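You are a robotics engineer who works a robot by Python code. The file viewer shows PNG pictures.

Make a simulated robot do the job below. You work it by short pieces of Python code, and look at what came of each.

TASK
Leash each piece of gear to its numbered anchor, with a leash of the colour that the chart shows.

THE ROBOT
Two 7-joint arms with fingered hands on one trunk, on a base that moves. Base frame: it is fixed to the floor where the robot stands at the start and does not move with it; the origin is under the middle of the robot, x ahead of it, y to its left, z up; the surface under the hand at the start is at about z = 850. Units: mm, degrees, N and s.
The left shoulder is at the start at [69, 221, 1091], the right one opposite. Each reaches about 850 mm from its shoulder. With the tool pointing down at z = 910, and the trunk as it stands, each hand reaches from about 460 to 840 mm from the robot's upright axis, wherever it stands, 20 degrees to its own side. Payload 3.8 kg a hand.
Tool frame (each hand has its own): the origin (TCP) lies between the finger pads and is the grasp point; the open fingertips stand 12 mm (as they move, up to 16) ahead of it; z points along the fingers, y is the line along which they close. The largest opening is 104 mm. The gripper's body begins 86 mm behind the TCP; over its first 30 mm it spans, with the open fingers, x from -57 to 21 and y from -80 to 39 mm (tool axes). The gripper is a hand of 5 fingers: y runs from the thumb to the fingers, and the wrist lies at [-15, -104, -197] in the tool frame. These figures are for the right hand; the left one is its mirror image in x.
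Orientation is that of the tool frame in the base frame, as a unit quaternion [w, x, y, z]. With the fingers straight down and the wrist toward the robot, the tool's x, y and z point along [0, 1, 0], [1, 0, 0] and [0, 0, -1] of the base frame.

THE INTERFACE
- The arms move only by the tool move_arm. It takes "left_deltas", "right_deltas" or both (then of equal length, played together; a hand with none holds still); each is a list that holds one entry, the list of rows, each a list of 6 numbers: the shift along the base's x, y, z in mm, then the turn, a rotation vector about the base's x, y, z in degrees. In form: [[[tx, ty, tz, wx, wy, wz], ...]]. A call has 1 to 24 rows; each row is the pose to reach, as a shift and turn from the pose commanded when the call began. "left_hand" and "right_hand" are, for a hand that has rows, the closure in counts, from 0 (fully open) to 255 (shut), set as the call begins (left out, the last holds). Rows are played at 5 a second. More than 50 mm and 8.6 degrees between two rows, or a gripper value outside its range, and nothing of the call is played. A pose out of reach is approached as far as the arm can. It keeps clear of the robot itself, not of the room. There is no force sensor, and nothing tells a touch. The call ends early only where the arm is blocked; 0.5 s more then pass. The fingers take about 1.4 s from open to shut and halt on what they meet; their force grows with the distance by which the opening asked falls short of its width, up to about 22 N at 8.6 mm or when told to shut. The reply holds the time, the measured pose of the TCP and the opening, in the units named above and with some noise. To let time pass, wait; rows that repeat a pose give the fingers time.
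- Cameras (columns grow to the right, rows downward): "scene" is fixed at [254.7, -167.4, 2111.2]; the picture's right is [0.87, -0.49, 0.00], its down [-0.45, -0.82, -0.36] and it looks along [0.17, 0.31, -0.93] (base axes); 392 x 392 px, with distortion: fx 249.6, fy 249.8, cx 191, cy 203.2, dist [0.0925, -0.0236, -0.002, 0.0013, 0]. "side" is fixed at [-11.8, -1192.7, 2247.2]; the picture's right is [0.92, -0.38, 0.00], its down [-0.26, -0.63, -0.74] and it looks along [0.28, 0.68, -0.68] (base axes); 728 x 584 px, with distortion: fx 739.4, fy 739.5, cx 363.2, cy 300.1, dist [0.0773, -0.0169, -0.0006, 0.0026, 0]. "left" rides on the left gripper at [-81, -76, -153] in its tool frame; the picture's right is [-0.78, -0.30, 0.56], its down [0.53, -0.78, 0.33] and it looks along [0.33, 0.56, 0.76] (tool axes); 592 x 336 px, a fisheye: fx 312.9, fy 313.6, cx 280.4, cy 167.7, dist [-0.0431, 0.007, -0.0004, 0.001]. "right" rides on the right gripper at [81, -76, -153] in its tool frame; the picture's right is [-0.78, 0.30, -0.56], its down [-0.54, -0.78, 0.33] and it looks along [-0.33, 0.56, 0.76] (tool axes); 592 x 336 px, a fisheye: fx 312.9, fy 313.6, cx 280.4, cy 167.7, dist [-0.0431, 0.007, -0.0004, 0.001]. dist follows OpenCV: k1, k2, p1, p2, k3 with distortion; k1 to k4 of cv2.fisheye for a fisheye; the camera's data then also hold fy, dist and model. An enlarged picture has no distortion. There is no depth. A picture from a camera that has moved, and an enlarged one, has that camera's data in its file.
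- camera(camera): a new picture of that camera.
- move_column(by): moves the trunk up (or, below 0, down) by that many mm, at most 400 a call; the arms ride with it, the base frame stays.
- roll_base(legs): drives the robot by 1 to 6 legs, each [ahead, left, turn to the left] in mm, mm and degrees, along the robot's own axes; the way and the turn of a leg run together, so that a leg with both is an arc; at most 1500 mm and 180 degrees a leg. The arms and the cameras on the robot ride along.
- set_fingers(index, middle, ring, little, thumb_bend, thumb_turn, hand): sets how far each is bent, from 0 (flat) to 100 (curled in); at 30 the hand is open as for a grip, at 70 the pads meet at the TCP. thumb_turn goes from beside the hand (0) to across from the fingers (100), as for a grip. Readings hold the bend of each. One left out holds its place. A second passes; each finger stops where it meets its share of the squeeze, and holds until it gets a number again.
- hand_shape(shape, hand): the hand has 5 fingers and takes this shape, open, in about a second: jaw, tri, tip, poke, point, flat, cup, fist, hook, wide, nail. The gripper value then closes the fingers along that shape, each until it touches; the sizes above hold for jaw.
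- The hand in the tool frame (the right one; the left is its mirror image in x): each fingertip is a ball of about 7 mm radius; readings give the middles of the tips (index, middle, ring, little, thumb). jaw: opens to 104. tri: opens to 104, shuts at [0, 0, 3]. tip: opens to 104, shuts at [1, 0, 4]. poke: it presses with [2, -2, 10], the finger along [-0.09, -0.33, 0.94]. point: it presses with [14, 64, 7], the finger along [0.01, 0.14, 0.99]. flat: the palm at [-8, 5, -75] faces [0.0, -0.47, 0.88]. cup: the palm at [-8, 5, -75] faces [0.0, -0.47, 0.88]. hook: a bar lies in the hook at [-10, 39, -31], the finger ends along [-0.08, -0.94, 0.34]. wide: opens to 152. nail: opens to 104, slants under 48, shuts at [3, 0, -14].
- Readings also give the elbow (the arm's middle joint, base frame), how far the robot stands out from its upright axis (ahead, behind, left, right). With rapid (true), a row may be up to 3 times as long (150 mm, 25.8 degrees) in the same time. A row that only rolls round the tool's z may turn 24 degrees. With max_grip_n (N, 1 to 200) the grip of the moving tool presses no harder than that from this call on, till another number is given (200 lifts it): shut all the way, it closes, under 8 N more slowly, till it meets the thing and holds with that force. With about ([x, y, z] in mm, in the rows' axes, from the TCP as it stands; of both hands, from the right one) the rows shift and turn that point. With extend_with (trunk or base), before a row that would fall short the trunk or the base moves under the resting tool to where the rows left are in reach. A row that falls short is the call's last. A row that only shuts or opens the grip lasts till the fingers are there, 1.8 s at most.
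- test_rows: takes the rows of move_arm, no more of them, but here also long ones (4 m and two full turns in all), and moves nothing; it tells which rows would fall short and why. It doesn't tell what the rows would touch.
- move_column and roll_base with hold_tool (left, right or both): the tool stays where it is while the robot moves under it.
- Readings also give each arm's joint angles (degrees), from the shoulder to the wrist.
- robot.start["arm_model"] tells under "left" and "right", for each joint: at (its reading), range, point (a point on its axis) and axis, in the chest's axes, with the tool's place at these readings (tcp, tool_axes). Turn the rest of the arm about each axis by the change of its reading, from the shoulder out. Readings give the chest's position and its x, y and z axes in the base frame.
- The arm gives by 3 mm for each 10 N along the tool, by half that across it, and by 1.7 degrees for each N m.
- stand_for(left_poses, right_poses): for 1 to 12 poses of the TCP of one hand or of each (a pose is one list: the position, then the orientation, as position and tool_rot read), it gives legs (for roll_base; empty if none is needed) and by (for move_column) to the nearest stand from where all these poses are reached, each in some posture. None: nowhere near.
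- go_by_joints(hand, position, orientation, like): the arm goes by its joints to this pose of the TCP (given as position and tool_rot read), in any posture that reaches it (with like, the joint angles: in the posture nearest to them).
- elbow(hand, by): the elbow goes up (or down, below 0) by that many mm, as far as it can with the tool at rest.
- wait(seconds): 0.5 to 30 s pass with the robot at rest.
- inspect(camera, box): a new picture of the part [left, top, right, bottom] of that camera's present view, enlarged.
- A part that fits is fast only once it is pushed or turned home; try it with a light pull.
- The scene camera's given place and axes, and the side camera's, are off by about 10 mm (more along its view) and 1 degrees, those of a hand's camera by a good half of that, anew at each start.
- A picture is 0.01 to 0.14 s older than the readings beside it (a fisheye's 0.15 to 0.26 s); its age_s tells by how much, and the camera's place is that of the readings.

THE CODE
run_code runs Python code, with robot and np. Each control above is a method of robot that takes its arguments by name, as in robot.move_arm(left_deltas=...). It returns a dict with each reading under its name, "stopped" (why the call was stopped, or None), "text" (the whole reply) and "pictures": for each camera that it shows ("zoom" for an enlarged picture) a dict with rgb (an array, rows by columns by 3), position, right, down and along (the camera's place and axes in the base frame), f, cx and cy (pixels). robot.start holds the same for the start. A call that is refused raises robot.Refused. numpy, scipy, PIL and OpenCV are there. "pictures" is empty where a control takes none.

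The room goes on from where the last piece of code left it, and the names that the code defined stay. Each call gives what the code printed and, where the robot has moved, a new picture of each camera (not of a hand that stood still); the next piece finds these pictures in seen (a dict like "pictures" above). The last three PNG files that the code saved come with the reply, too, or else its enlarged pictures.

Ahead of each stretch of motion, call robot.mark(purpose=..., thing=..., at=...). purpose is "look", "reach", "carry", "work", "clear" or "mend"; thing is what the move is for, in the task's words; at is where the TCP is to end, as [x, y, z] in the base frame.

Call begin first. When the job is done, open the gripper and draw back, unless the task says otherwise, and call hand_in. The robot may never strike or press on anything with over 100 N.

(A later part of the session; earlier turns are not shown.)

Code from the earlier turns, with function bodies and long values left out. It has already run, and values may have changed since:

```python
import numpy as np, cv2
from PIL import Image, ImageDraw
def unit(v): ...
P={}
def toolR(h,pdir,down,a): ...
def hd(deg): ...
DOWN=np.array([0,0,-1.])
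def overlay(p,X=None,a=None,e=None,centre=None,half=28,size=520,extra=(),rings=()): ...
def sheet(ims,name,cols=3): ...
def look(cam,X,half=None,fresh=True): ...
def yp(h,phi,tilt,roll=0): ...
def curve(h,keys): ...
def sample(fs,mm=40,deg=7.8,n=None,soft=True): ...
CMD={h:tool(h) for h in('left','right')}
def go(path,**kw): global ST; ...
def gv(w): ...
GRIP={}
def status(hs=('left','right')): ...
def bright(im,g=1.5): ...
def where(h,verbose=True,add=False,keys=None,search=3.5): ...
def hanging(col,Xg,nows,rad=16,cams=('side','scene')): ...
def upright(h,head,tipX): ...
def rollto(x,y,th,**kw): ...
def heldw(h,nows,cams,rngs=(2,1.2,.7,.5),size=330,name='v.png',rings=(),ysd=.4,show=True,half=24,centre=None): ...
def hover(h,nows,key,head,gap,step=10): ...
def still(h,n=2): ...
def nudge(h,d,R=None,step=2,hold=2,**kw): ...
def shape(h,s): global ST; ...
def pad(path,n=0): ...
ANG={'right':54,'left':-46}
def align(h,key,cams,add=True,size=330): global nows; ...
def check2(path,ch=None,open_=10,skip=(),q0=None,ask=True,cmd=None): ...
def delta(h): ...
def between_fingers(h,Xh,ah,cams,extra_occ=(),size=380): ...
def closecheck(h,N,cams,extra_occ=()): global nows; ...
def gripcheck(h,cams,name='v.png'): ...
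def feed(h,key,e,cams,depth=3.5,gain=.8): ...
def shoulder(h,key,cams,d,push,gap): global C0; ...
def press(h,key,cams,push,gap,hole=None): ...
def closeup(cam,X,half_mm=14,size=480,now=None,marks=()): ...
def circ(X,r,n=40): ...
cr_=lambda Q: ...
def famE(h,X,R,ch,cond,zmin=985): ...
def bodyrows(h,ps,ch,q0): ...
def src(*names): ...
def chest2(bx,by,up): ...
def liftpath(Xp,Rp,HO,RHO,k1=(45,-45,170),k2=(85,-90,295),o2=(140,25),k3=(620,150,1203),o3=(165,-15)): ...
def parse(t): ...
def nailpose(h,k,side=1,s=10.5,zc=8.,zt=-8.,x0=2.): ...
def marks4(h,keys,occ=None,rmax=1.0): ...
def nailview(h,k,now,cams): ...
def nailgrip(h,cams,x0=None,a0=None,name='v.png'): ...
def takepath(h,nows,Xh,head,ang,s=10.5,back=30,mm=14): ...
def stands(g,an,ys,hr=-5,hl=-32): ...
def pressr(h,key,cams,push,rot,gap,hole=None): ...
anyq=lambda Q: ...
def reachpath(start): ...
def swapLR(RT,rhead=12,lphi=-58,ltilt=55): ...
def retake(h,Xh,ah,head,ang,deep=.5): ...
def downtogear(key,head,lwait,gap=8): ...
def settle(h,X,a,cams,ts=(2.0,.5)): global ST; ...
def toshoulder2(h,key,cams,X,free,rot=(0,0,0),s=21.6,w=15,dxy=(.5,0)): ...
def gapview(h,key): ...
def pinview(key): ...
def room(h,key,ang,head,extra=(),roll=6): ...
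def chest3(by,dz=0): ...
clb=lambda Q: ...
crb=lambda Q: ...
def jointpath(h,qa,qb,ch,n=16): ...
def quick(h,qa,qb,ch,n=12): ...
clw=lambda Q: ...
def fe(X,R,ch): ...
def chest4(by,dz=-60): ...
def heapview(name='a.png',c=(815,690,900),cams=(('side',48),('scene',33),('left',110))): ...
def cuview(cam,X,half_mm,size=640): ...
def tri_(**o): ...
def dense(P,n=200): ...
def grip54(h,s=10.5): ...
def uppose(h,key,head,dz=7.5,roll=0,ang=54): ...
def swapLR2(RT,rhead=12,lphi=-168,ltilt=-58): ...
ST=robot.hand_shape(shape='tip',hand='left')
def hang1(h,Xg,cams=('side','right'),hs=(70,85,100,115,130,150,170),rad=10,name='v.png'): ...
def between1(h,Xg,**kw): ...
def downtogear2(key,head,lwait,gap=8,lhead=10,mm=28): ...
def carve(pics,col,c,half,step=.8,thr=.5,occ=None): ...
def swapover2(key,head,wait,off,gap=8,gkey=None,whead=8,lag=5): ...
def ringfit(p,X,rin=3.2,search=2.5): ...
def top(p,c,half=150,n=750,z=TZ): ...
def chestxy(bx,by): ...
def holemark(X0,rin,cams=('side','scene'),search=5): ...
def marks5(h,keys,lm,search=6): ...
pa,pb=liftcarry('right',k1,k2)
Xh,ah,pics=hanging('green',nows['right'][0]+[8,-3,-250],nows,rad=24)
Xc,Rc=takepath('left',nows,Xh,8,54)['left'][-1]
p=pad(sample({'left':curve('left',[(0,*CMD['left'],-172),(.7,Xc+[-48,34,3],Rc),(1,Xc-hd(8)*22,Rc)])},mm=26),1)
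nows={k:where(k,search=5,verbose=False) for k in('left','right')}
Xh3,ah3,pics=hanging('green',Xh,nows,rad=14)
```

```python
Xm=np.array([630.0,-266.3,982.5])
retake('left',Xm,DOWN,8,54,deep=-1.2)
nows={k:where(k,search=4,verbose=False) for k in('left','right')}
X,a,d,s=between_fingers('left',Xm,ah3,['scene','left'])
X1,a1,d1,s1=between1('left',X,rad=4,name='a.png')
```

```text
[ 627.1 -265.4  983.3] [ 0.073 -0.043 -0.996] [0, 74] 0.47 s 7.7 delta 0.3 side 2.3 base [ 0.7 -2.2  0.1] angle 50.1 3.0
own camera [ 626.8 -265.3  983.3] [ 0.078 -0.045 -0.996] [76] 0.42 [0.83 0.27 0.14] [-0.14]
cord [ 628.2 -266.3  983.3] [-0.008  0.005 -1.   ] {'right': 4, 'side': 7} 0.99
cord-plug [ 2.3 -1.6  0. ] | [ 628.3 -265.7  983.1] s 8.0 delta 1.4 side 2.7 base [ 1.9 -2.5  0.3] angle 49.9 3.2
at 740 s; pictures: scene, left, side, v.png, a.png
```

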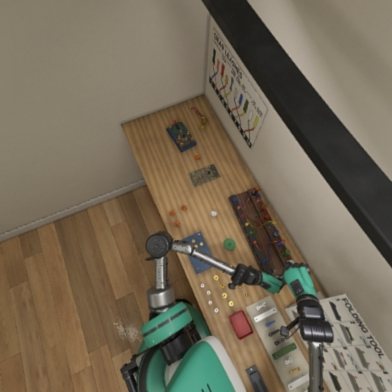

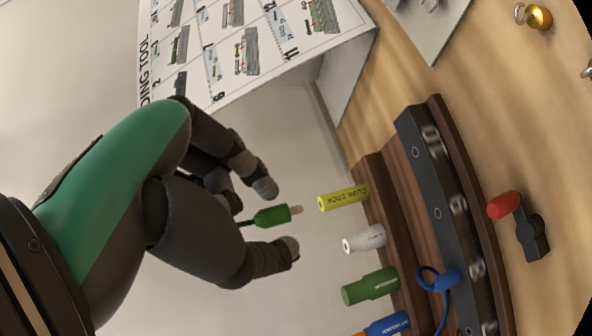

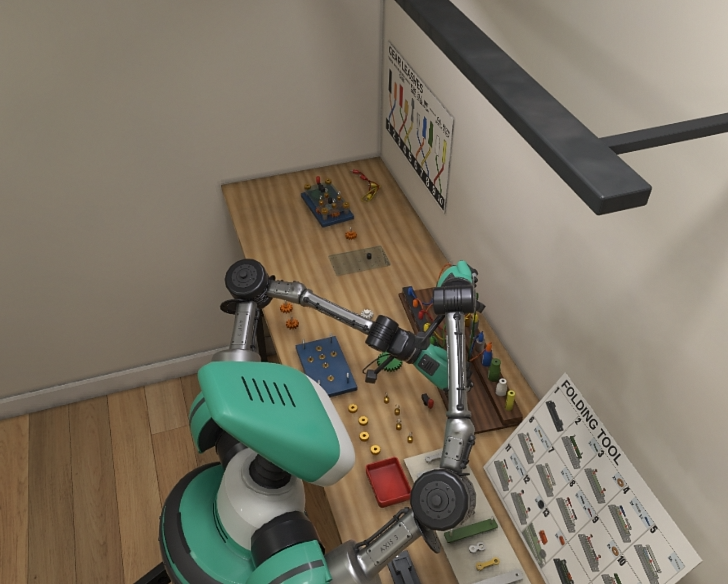

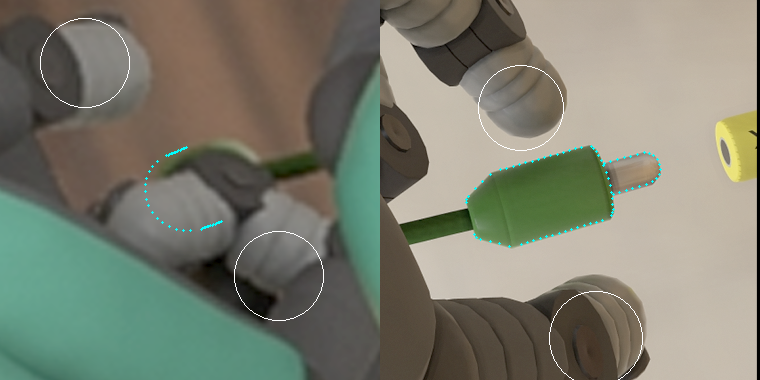

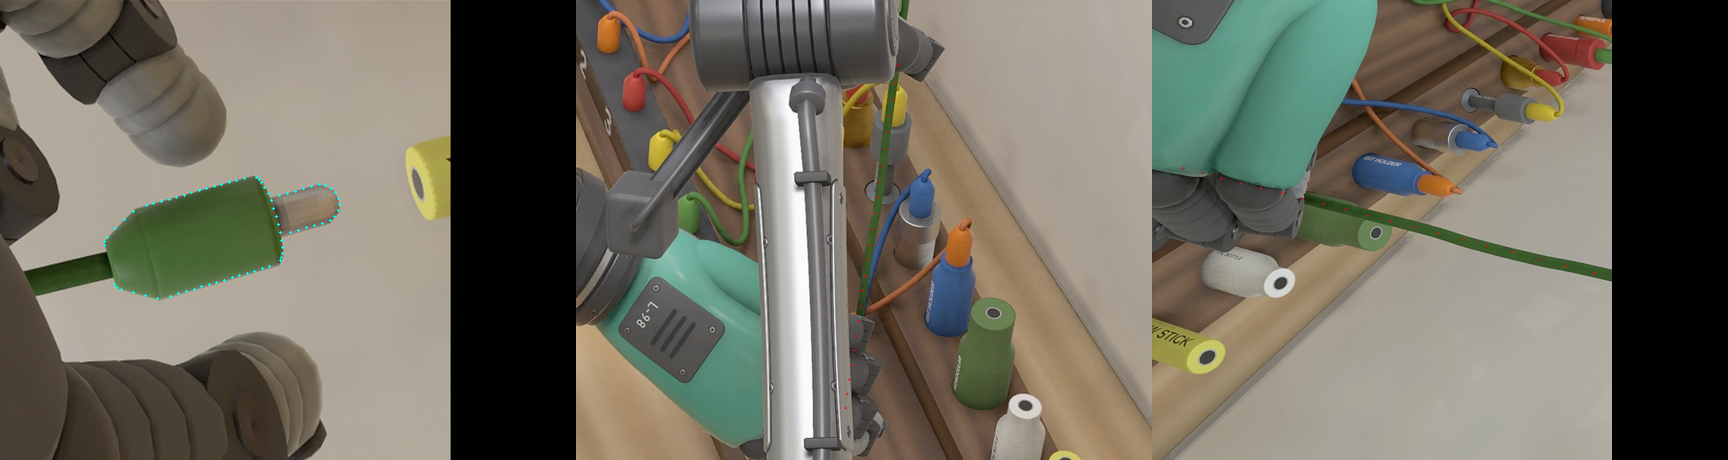

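```python
nudge('left',np.array([2.4,-1.0,2.0]),hold=2)
nows={k:where(k,search=4,verbose=False) for k in('left','right')}
X1,a1,d1,s1=between1('left',X1,rad=4); T,R=nows['left']; print('pinch',(T+R@[0,0,3.3]).round(1))
```

```text
own camera [ 627.1 -265.2  983.4] [ 0.072 -0.041 -0.997] [74] 0.42 [0.83 0.27 0.16] [-0.12]
cord [ 628.1 -266.4  983.4] [-0.009  0.005 -1.   ] {'right': 4, 'side': 7} 1.18
cord-plug [ 1.8 -1.7  0. ] | [ 628.4 -265.5  983.1] s 9.7 delta -1.0 side 1.2 base [-0.8 -1.4 -0. ] angle 50.1 2.9
pinch [ 628.5 -263.8  992.8]
at 741 s; pictures: scene, side, v.png
```

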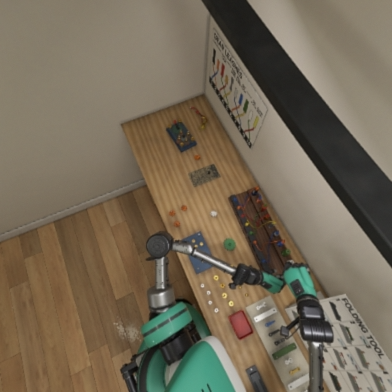

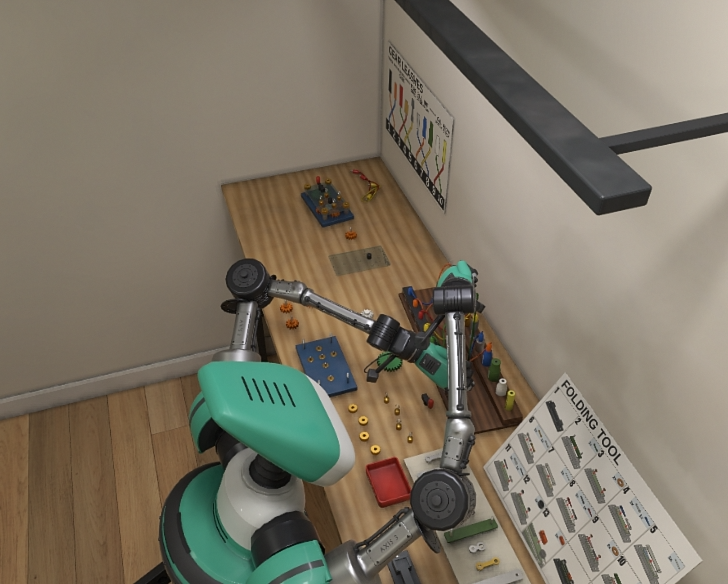

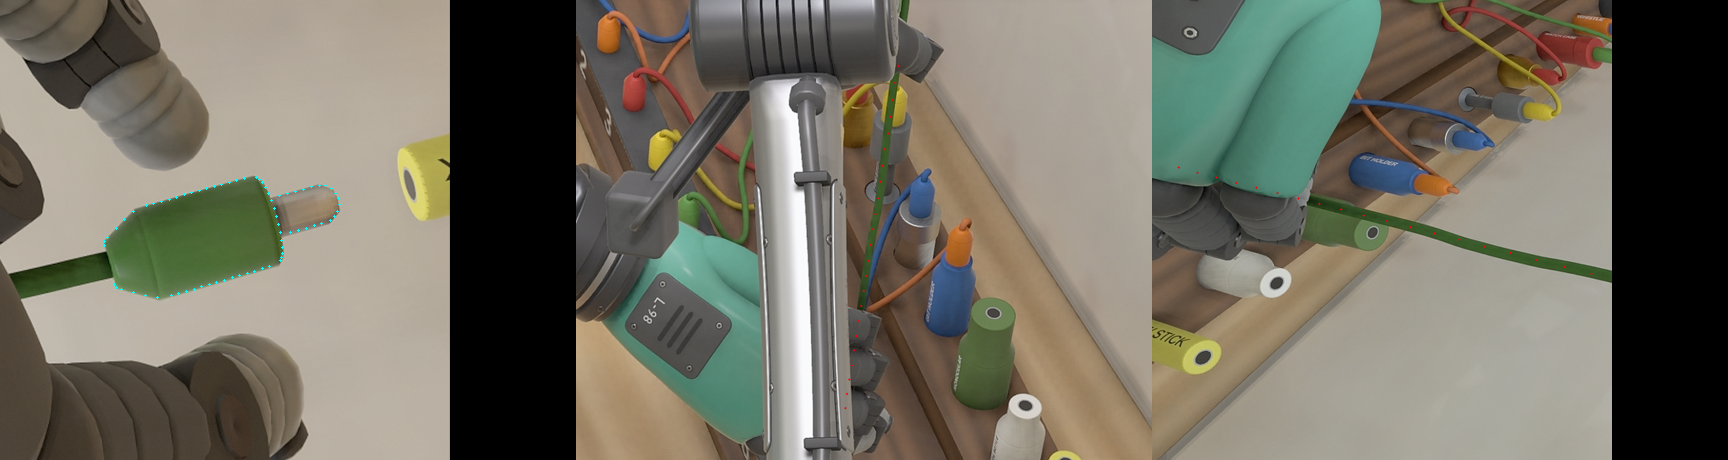

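```python
go({'left':still('left',1)},left_hand=255,max_grip_n=6)
nows['left']=where('left',search=4,verbose=False)
X,a=gripcheck('left',['left']); print(a.round(3),ST['right_grip_width'])
code='''
def swapRL2(LT,lhead=2,rphi=184,rtilt=-58):
    """the left hand (mirrored grip) rises to LT with its plug upright; the right brings its nail-held plug under it"""
    offr=nows['right'][0]-CMD['right'][0]; offl=nows['left'][0]-CMD['left'][0]
    Rt=toolR('left',DOWN,hd(lhead),54); want=LT+offl+Rt@[0,1,3.3]+9*hd(lhead-15)+[0,0,-226]
    Rb=yp('right',rphi,rtilt); xg,ag=GRIP['right']; Xb=want-Rb@(xg-21*ag)-offr
    R0=CMD['right'][0]; L0=CMD['left'][0]; m=(R0+L0)/2
    fr=curve('right',[(0,*CMD['right'],188),(.25,m+[40,-52,72],(188,-50)),(.5,m+[66,-70,0],(188,-52)),(.78,np.r_[Xb[:2]+[42,-42],Xb[2]+35],(186,-56)),(1,Xb,Rb)])
    fl=curve('left',[(0,*CMD['left'],-172),(.2,L0+[-3,12,8],(-172,-54)),(.5,m+[-16,62,-5],(-175,-54)),(.8,LT+[-8,30,-30],(-177,-54)),(1,LT,Rt)])
    path=pad(sample({'left':fl,'right':fr},mm=30),2); check2(path,open_=0)
    print([round(np.linalg.norm(a[0]-b[0])) for a,b in zip(path['left'],path['right'])]); return path,want
'''
open('lib38.py','w').write(code); exec(code)
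path,want=swapRL2(np.array([628.,-255,1220])); print(want.round(1),path['right'][-1][0].round(1))
```

```text
left tips [[-1.1, 10.0, 4.9], [-0.9, -11.6, 3.4]] apart 21.6 w 6.3
left plug: face [-9.43  0.36  8.04] s 9.0 axis at [-2.3  0.6  2.5] angle 52.0 skew -1.3 | n [65] rms 0.73 sd [0.5  0.17 0.1 ] bias [-0.]
delta -2.1
[ 0.03   0.028 -0.999] 6.6
left 16 rows; margin 17 at 13 err 0.0 step 9 end q [-16, 130, 72, 91, 124, -54, -63] elbow [249.0, 27.0, 1191.0] clear ((106.5, 'pA8', 'thumbIP'), 0) body 126
right 16 rows; margin 30 at 0 err 0.0 step 8 end q [111, 18, -82, 98, 50, -48, -19] elbow [415.0, -683.0, 1041.0] clear ((64.3, 'poster', 'thumbIP'), 8) body 73
between arms ((62.9, 'indexPIP', 'indexMCP'), 7)
robot: every row is in reach
[228, 216, 200, 177, 162, 156, 156, 156, 164, 180, 203, 225, 241, 247, 247, 247]
[ 636.9 -255.9  991.3] [ 648.  -252.6  973.7]
at 743 s; pictures: scene, left, side, v.png
```

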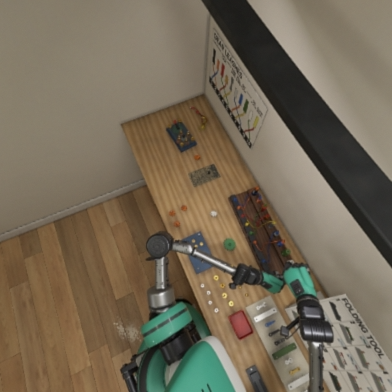

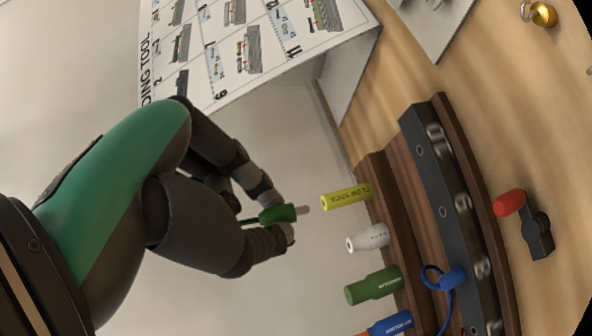

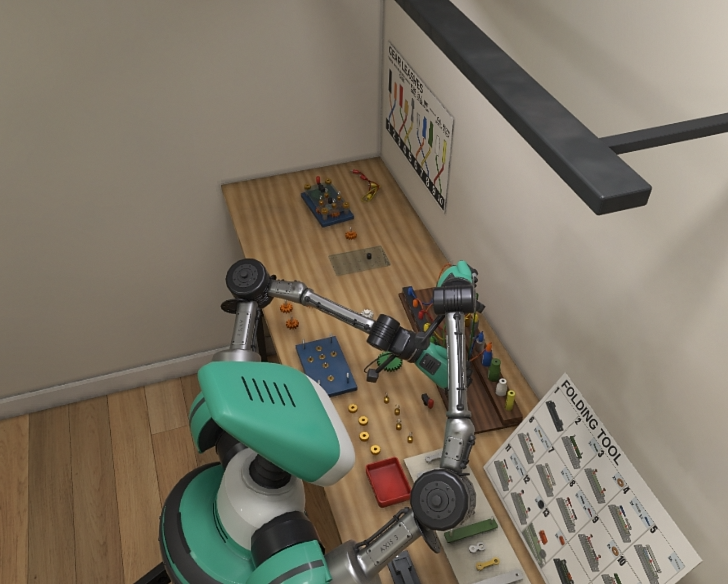

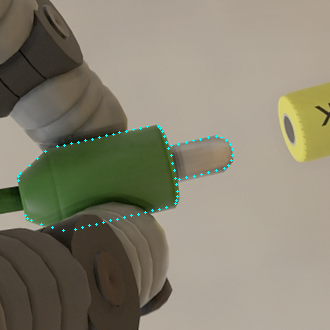

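```python
T,R=nows['left']; m=T+R@[0,0,3.3]; tw=T+np.array(ST['left_fingertips'])[[0,4]]@R.T
ims=[closeup('scene',m,half_mm=26,size=560,marks=[(tw,'red'),(circ(m+[0,0,6],6),'yellow'),(np.array([m+[0,0,11]]),'cyan')]),closeup('left',m,half_mm=22,size=560,now=nows['left'],marks=[(tw,'red')])]; sheet(ims,'a.png',2)
for i in range(2): X,a=heldw('left',nows,['left'],rngs=(2,1.2,.7),show=False,ysd=1.5); print(delta('left'))
```

```text
left plug: face [-9.37  0.48  8.16] s 9.0 axis at [-2.2  0.7  2.6] angle 52.1 skew -1.4 | n [65] rms 0.73 sd [0.5  0.17 0.1 ] bias [-0.]
-1.9
left plug: face [-9.42  0.4   8.11] s 9.0 axis at [-2.3  0.6  2.5] angle 52.1 skew -1.3 | n [65] rms 0.75 sd [0.51 0.17 0.1 ] bias [-0.]
-2.0
at 743 s; pictures: a.png
```

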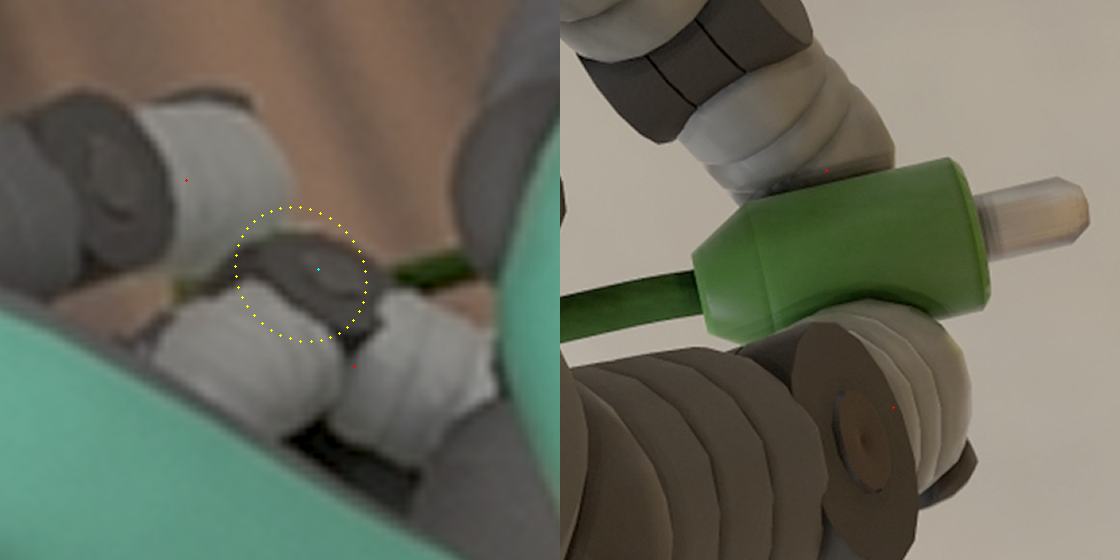

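```python
robot.mark(purpose='carry',thing='green leash',at=[648,-253,974])
go(path); status()
nows={k:where(k,search=6) for k in('left','right')}
X,a=nailgrip('right',['side','scene','right'])
print('cone tip',(X-21*a).round(1),'want',want.round(1),'left',nows['left'][0].round(1))
X2,a2=heldw('left',nows,['left','side','scene'],name='a.png',size=420); print(delta('left'))
```

```text
left cmd [ 628. -255. 1220.] read off [-0.9 -1.5  0.8] [-0.3  0.4 -0.2] cam off [-2.5  1.2  1.1] [-0.3  0.2 -0.4] w 4.7 q [-14, 130, 70, 90, 126, -54, -64] elbow [247, 24, 1192]
right cmd [ 648.  -252.6  973.7] read off [-3.7 -1.2  3.3] [-0.4  0.  -0.4] cam off [-2.3 -1.4  2.6] [-0.3  0.1 -0.5] w 6.6 q [113, 18, -82, 99, 50, -49, -18] elbow [414, -681, 1048]
left located: off command [-2.1  1.1  0.4] [-0.13  0.37 -0.14] | camera place moved by [ 0.42 -0.07 -0.68  0.17  0.18  0.24] | marks 2 [0.14 0.4 ]
right located: off command [-2.3 -0.6  3.1] [-0.32  0.14 -0.48] | camera place moved by [ 0.01  0.83  0.46 -0.03  0.03  0.04] | marks 6 [0.06 0.01 0.05 0.09 0.04 0.04]
nail grip: s 7.9 axis off the tips [0.2 1.5 2.6] dir [ 1.   -0.07 -0.03] [40, 13, 45] 0.92 apart 21.8
cone tip [ 640.8 -254.   990.4] want [ 636.9 -255.9  991.3] left [ 625.9 -253.9 1220.4]
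left plug: face [-8.9   0.92 10.38] s 10.0 axis at [-0.9  1.4  4.4] angle 53.1 skew -2.8 | n [63, 1, 0] rms 0.74 sd [0.21 0.1  0.05] bias [0. 0. 0.]
0.4
at 746 s; pictures: scene, right, left, side, v.png, a.png
```

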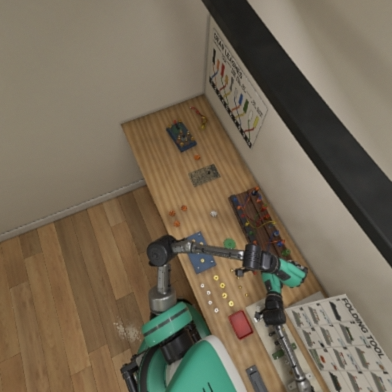

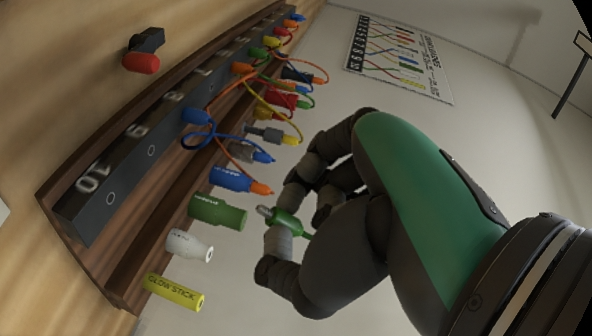

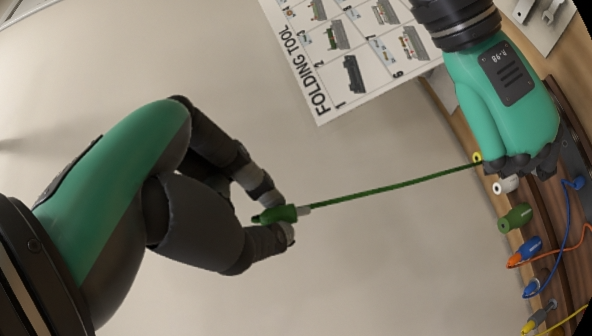

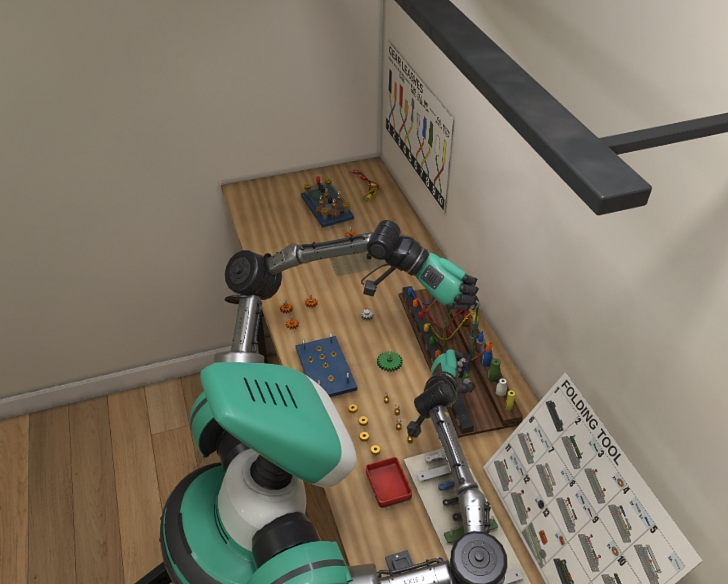

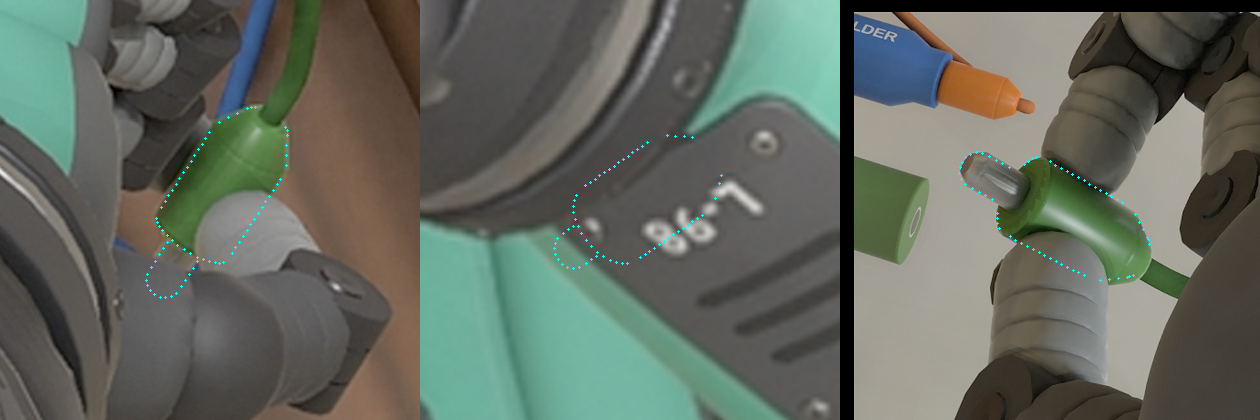

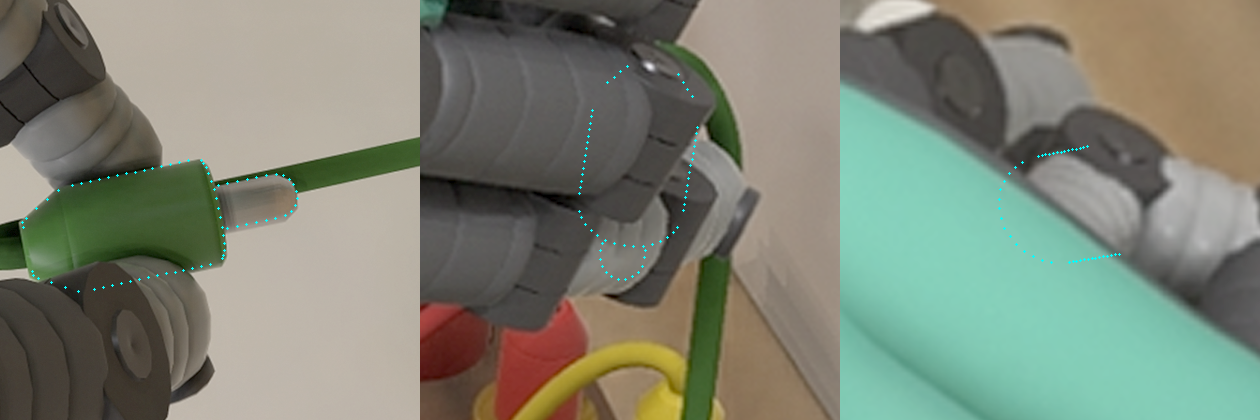

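```python
t=np.array(ST['left_fingertips'])[[0,4]]; print(t.tolist(),ST['left_grip_width'])
if t[0,1]-t[1,1]>20.4:
    robot.mark(purpose='reach',thing='other plug of the green leash, upright',at=[636,-254,980])
    shape('right','tip'); print(ST['left_fingertips'][::4],ST['left_grip_width'])
    nows={k:where(k,search=4,verbose=False) for k in('left','right')}
    Xh,ah,pics=hanging('green',np.array([638,-255,969.]),nows,rad=12,cams=('side',))
    sheet([bright(overlay(p,Xh,ah,half=40,size=420)) for p in pics],'v.png',4)
```

```text
[[-1.1, 10.0, 4.9], [-0.9, -11.6, 3.4]] 4.7
[[-1.1, 10.0, 4.9], [-0.9, -11.6, 3.4]] 4.7
hanging [ 636.2 -260.9  968.5] [-0.019 -0.062 -0.998] score 0.66 ['side', 'left', 'right'] [56, 0, 75] 0.72 [0.08 0.05 0.04 0.09 0.15]
at 750 s; pictures: scene, right, side, v.png
```

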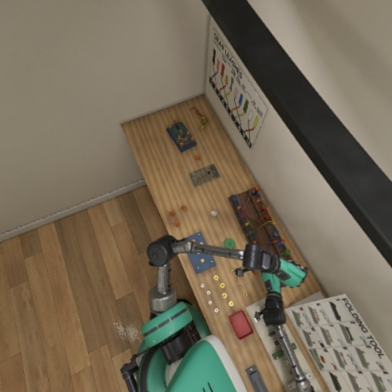

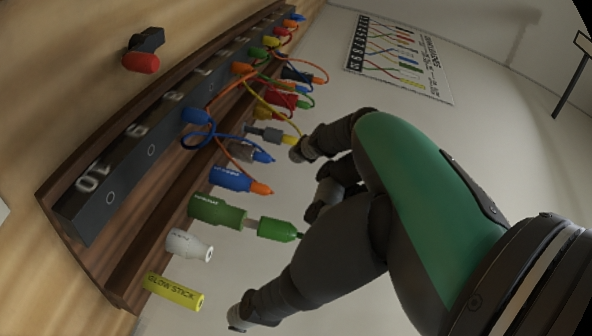

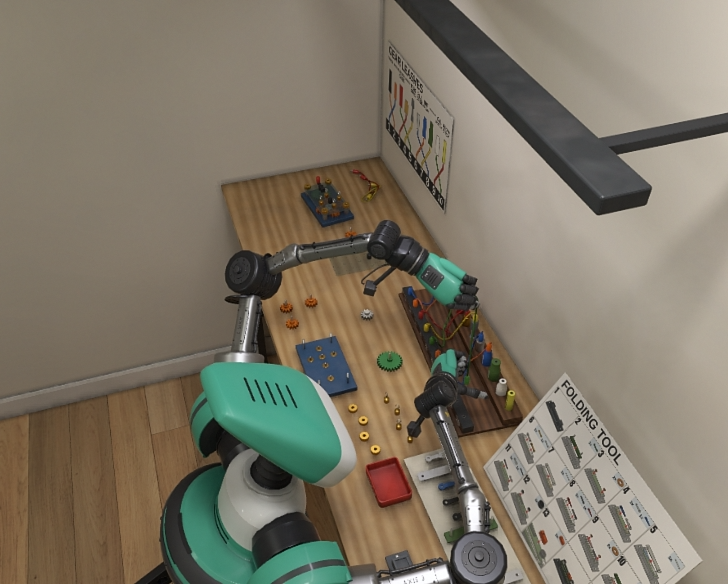

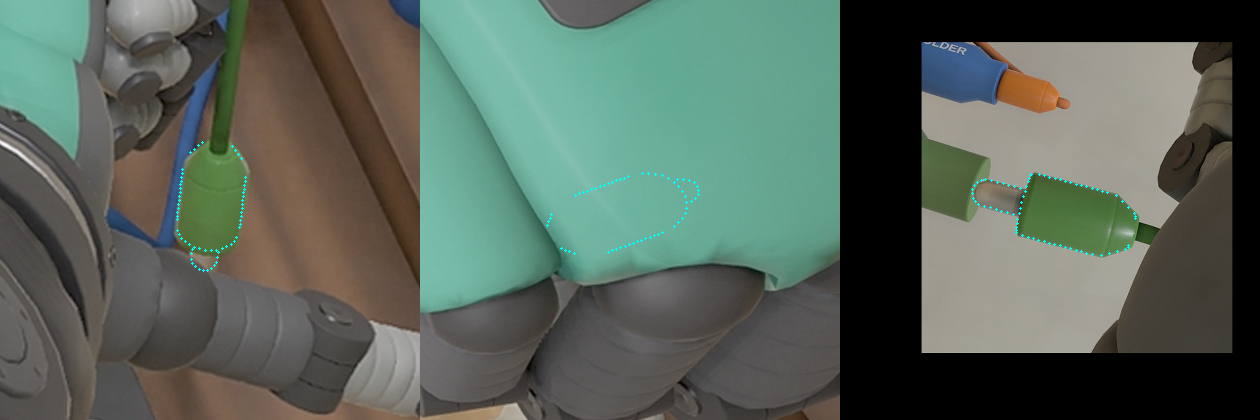

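```python
retake('right',np.array([636.3,-258.3,968.5]),DOWN,4,54,deep=-.5)
nows={k:where(k,search=4,verbose=False) for k in('left','right')}
X,a,d,s=between_fingers('right',np.array([636.3,-258.3,968.5]),DOWN,['side','right'])
```

```text
[ 636.6 -259.2  968.2] [-0.004 -0.065 -0.998] [43, 76] 0.7 s 10.6 delta 1.8 side 1.7 base [ 1.6  1.8 -0.1] angle 54.8 -3.5
at 754 s; pictures: scene, right, side, v.png
```

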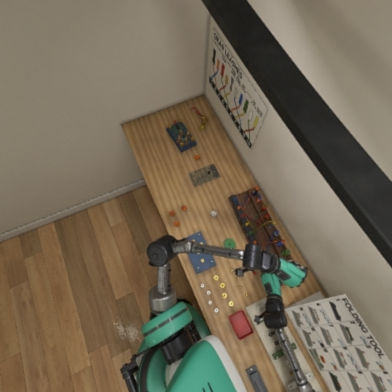

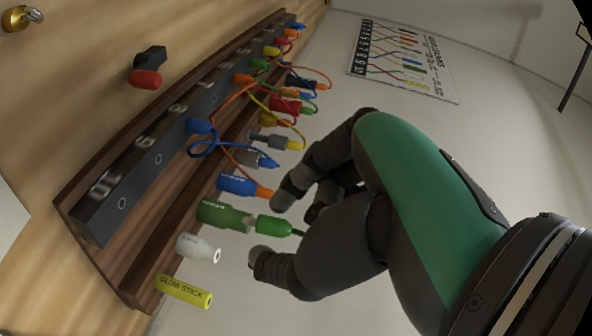

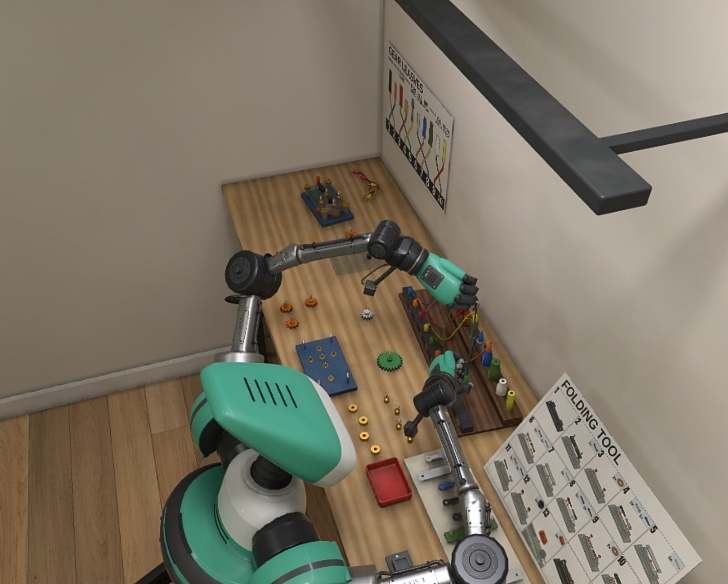

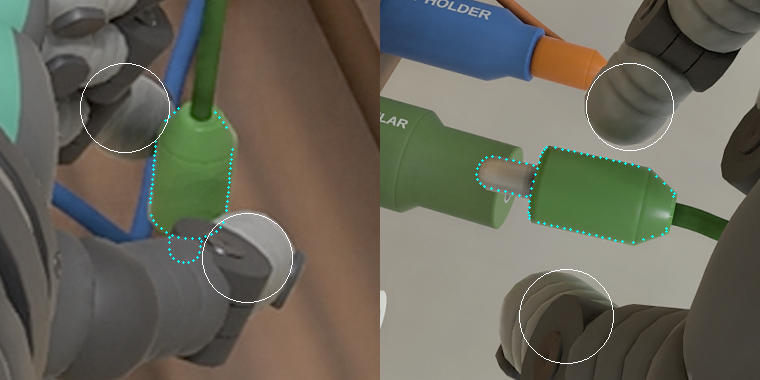

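```python
nudge('right',np.array([2.0,.5,0]),hold=2)
nows={k:where(k,search=4,verbose=False) for k in('left','right')}
X,a,d,s=between_fingers('right',X,a,['side','right'])
if -1.4<d@hd(4)<.9 and 8.8<s<12: X,a=closecheck('right',6,['side','right'])
```

```text
[ 636.5 -259.2  968.1] [-0.011 -0.068 -0.998] [42, 76] 0.7 s 10.2 delta -0.6 side 1.3 base [-0.8  1.2 -0.1] angle 55.2 -3.6
right tips [[0.9, 10.6, 4.7], [0.0, -11.9, 3.4]] apart 22.5 w 6.9
right plug: face [9.13 0.82 8.48] s 9.6 axis at [1.4 1.2 2.9] angle 54.0 skew -2.3 | n [23, 63] rms 0.72 sd [0.11 0.07 0.04] bias [-0.02 -0.  ]
delta -1.1
at 757 s; pictures: scene, right, side, v.png
```

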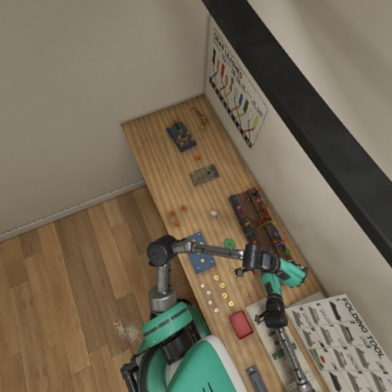

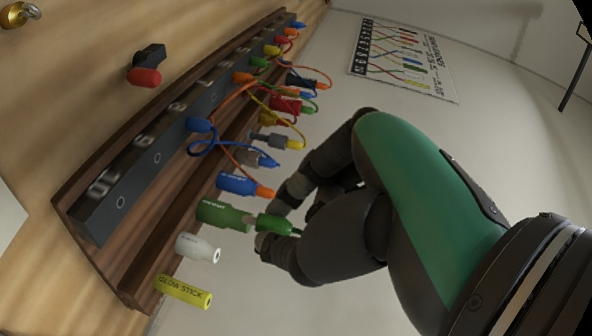

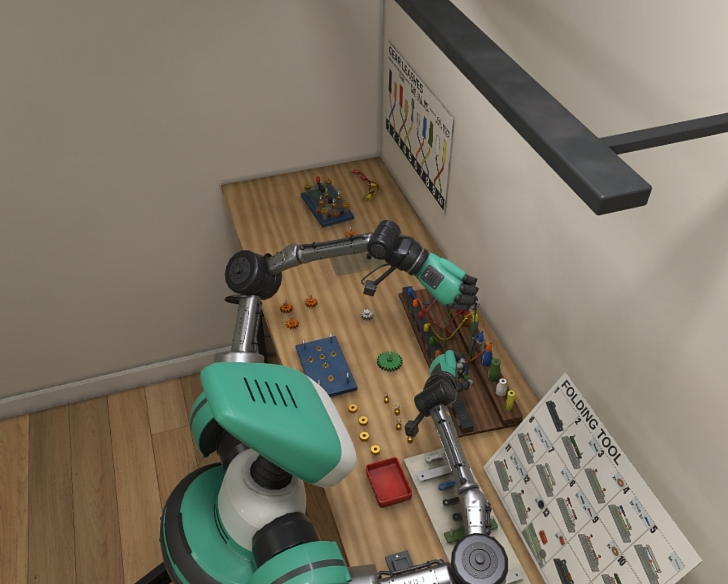

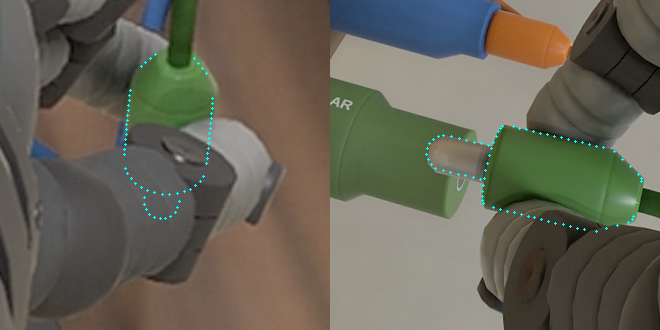

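```python
code='''
def togear2(key,head,off,lwait,gap=10,lhead=8):
    Xt,Rt=upright('right',head,P[key]+[0,0,gap]); Xc=Xt-np.array(off); X0=CMD['right'][0]; L0=CMD['left'][0]; lwait=np.array(lwait,float); Rl=toolR('left',DOWN,hd(lhead),54)
    mid=np.array([Xc[0]-45,Xc[1]+(X0[1]-Xc[1])*.1,max(985,Xc[2]+35)])
    fr=curve('right',[(0,*CMD['right'],184),(.25,X0+(mid-X0)*.12,Rt),(.6,mid,Rt),(.84,Xc+[-6,0,max(18,(mid[2]-Xc[2])*.62)],Rt),(1,Xc,Rt)])
    fl=curve('left',[(0,*CMD['left'],-178),(.35,L0+(lwait-L0)*[.6,.5,.33],Rl),(.7,L0+(lwait-L0)*[.95,.92,.78],Rl),(1,lwait,Rl)])
    path=pad(sample({'right':fr,'left':fl},mm=24),2); check2(path,open_=0,skip=(key,))
    print([round(np.linalg.norm(a[0]-b[0])) for a,b in zip(path['left'],path['right'])]); return path
'''
open('lib39.py','w').write(code); exec(code)
HEAD=-2
path=togear2('G9',HEAD,(-2.6,.6,2.3),P['G9']+[-52,142,108],gap=10)
robot.mark(purpose='carry',thing='green leash plug to the oil bottle',at=path['right'][-1][0].round(0).tolist())
go(path); status(); cams=['right','side','left']
e=align('right','G9',cams,size=420)
```

```text
right 14 rows; margin 32 at 10 err 0.0 step 6 end q [110, 9, -83, 74, 55, -42, -25] elbow [424.0, -637.0, 1031.0] clear ((19.8, 'G10', 'thumbIP'), 11) body 157
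left 14 rows; margin 18 at 0 err 0.0 step 3 end q [-27, 109, 59, 100, 118, -39, -80] elbow [225.0, 88.0, 1091.0] clear ((106.6, 'pG7', 'indexm'), 11) body 129
between arms ((48.1, 'indexPIP', 'litMCP'), 7)
robot: every row is in reach
[237, 225, 213, 202, 190, 179, 170, 164, 161, 164, 169, 172, 172, 172]
left cmd [ 690.7 -110.1 1027.3] read off [-2.5 -0.7  2.1] [-0.   0.3 -0.2] cam off [-2.8  0.8  0.9] [ 0.  -0.1 -0.3] w 4.7 q [-26, 109, 58, 100, 118, -39, -81] elbow [221, 89, 1091]
right cmd [ 743.7 -254.   949.3] read off [-2.6  0.2  2.8] [-0.5 -0.1 -0.9] cam off [-2.7 -0.9  4.7] [-0.4  0.1 -0.8] w 6.9 q [109, 9, -82, 75, 53, -44, -24] elbow [424, -637, 1033]
right located: off command [-3.   0.3  3. ] [-0.45  0.06 -0.84] | camera place moved by [-0.23  1.27 -1.67 -0.01 -0.04 -0.07] | marks 5 [0.02 0.03 0.05 0.05 0.02]
right plug s 10.3 axis at [1.  1.1 1.9] angle 57.7 skew -4.7 [63, 19, 41] 0.63 [0.53, 0.06] | tip-socket [-2.35 -1.33 11.  ] [-0.069 -0.044]
at 760 s; pictures: scene, right, left, side, v.png
```

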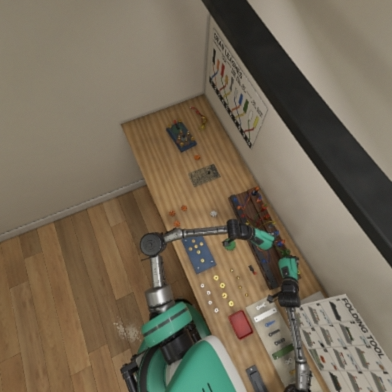

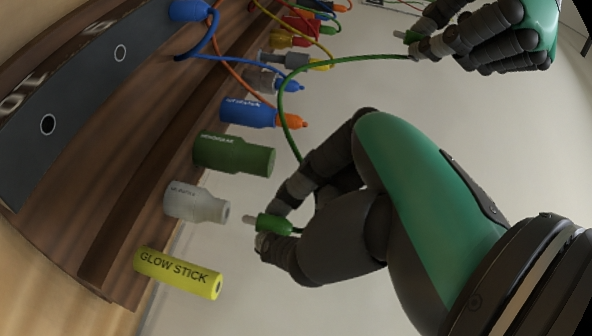

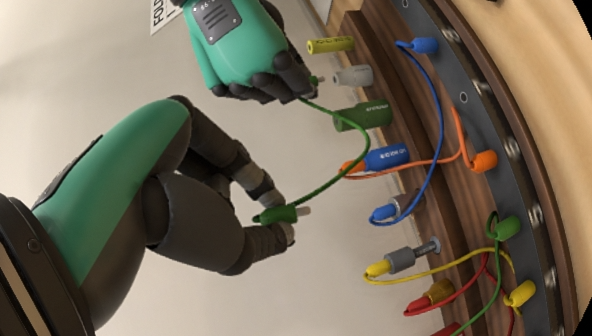

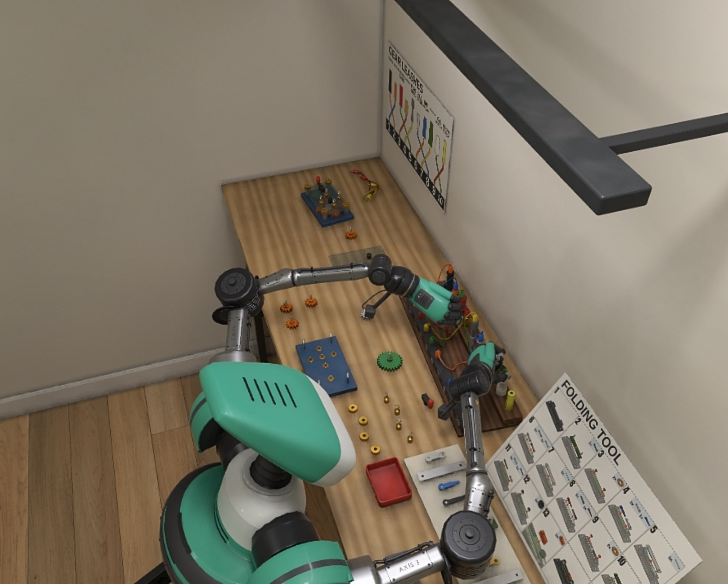

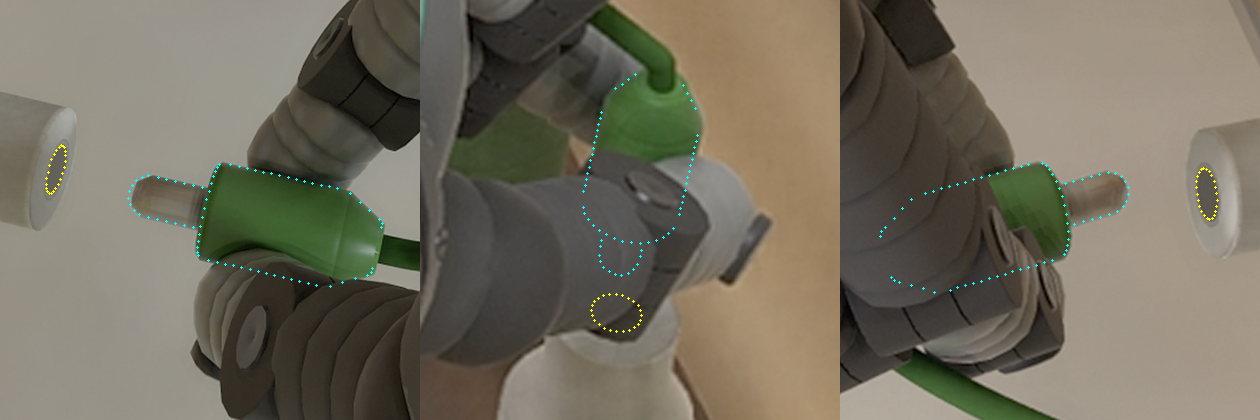

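```python
ANG['right']=57
hover('right',nows,'G9',HEAD,2.6,step=6)
e=align('right','G9',cams,size=420)
```

```text
right located: off command [-2.5 -0.3  2.6] [-0.63  0.16 -0.74] | camera place moved by [-0.56 -0.52 -1.56  0.01  0.07 -0.07] | marks 3 [0.05 0.05 0.06]
right plug s 10.3 axis at [1.1 0.9 1.7] angle 57.8 skew -4.6 [63, 22, 24] 0.6 [1.03, 0.05] | tip-socket [ 0.29 -0.78  2.2 ] [-0.002 -0.002]
at 761 s; pictures: scene, right, side, v.png
```

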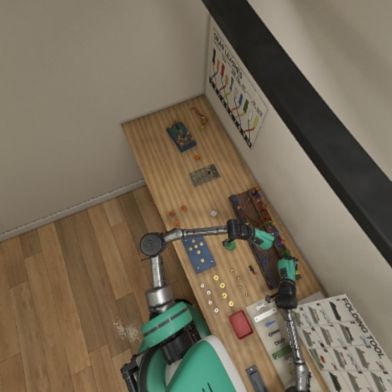

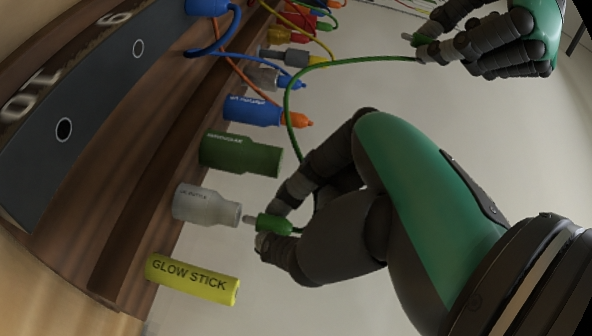

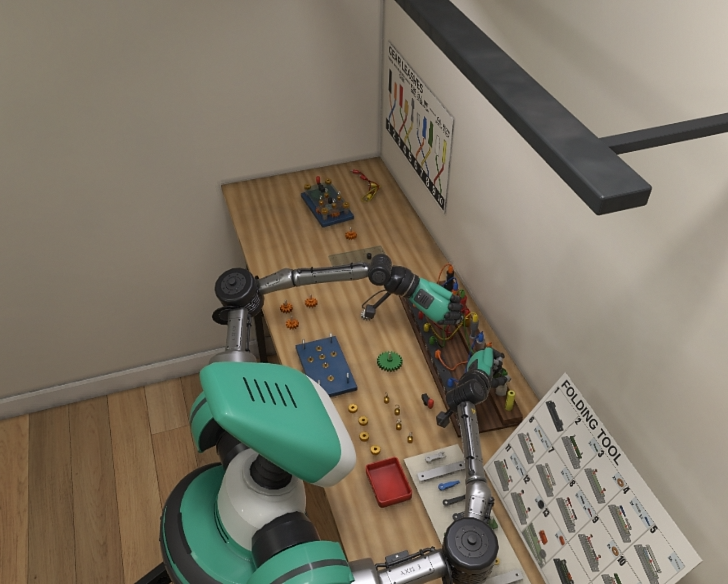

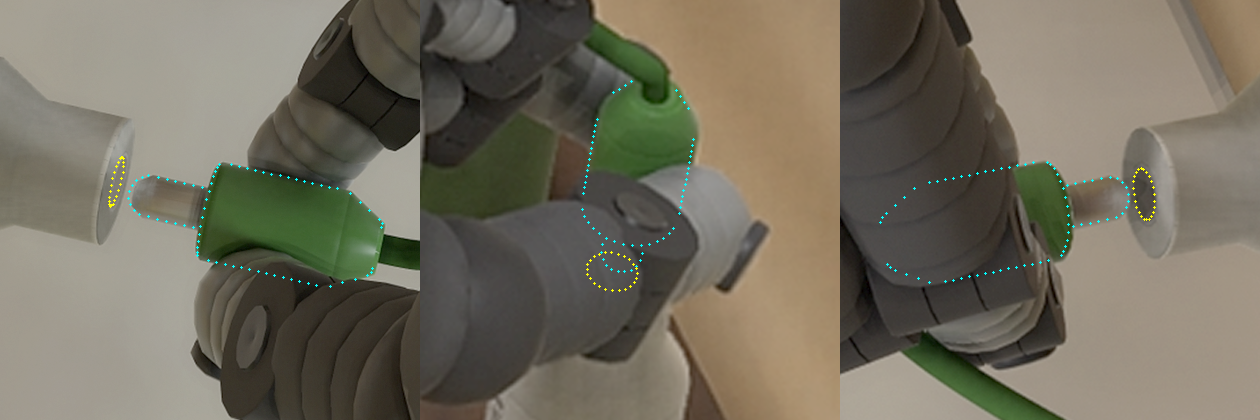

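```python
free=nows['right'][0]-CMD['right'][0]
X,a=feed('right','G9',e,cams,depth=3.8,gain=1.0)
ims=[closeup(c,P['G9']+[0,0,5],half_mm=14,size=520,now=nows[c],marks=[(circ(P['G9'],3.1),'yellow')]) for c in ('right','left')]; sheet(ims,'a.png',2)
```

```text
G9 face-socket [-0.  -0.5  8.4] axis [-0.024 -0.008] | pinch-socket [ 1.9 -0.8 18.1] s 9.7 axis-pinch [-1.7  0.4  0. ] | hand off [-2.5 -0.9  4.2] [42, 23, 5] stubs 0 0.6 [0.71, 0.05]
at 763 s; pictures: scene, right, side, v.png, a.png
```

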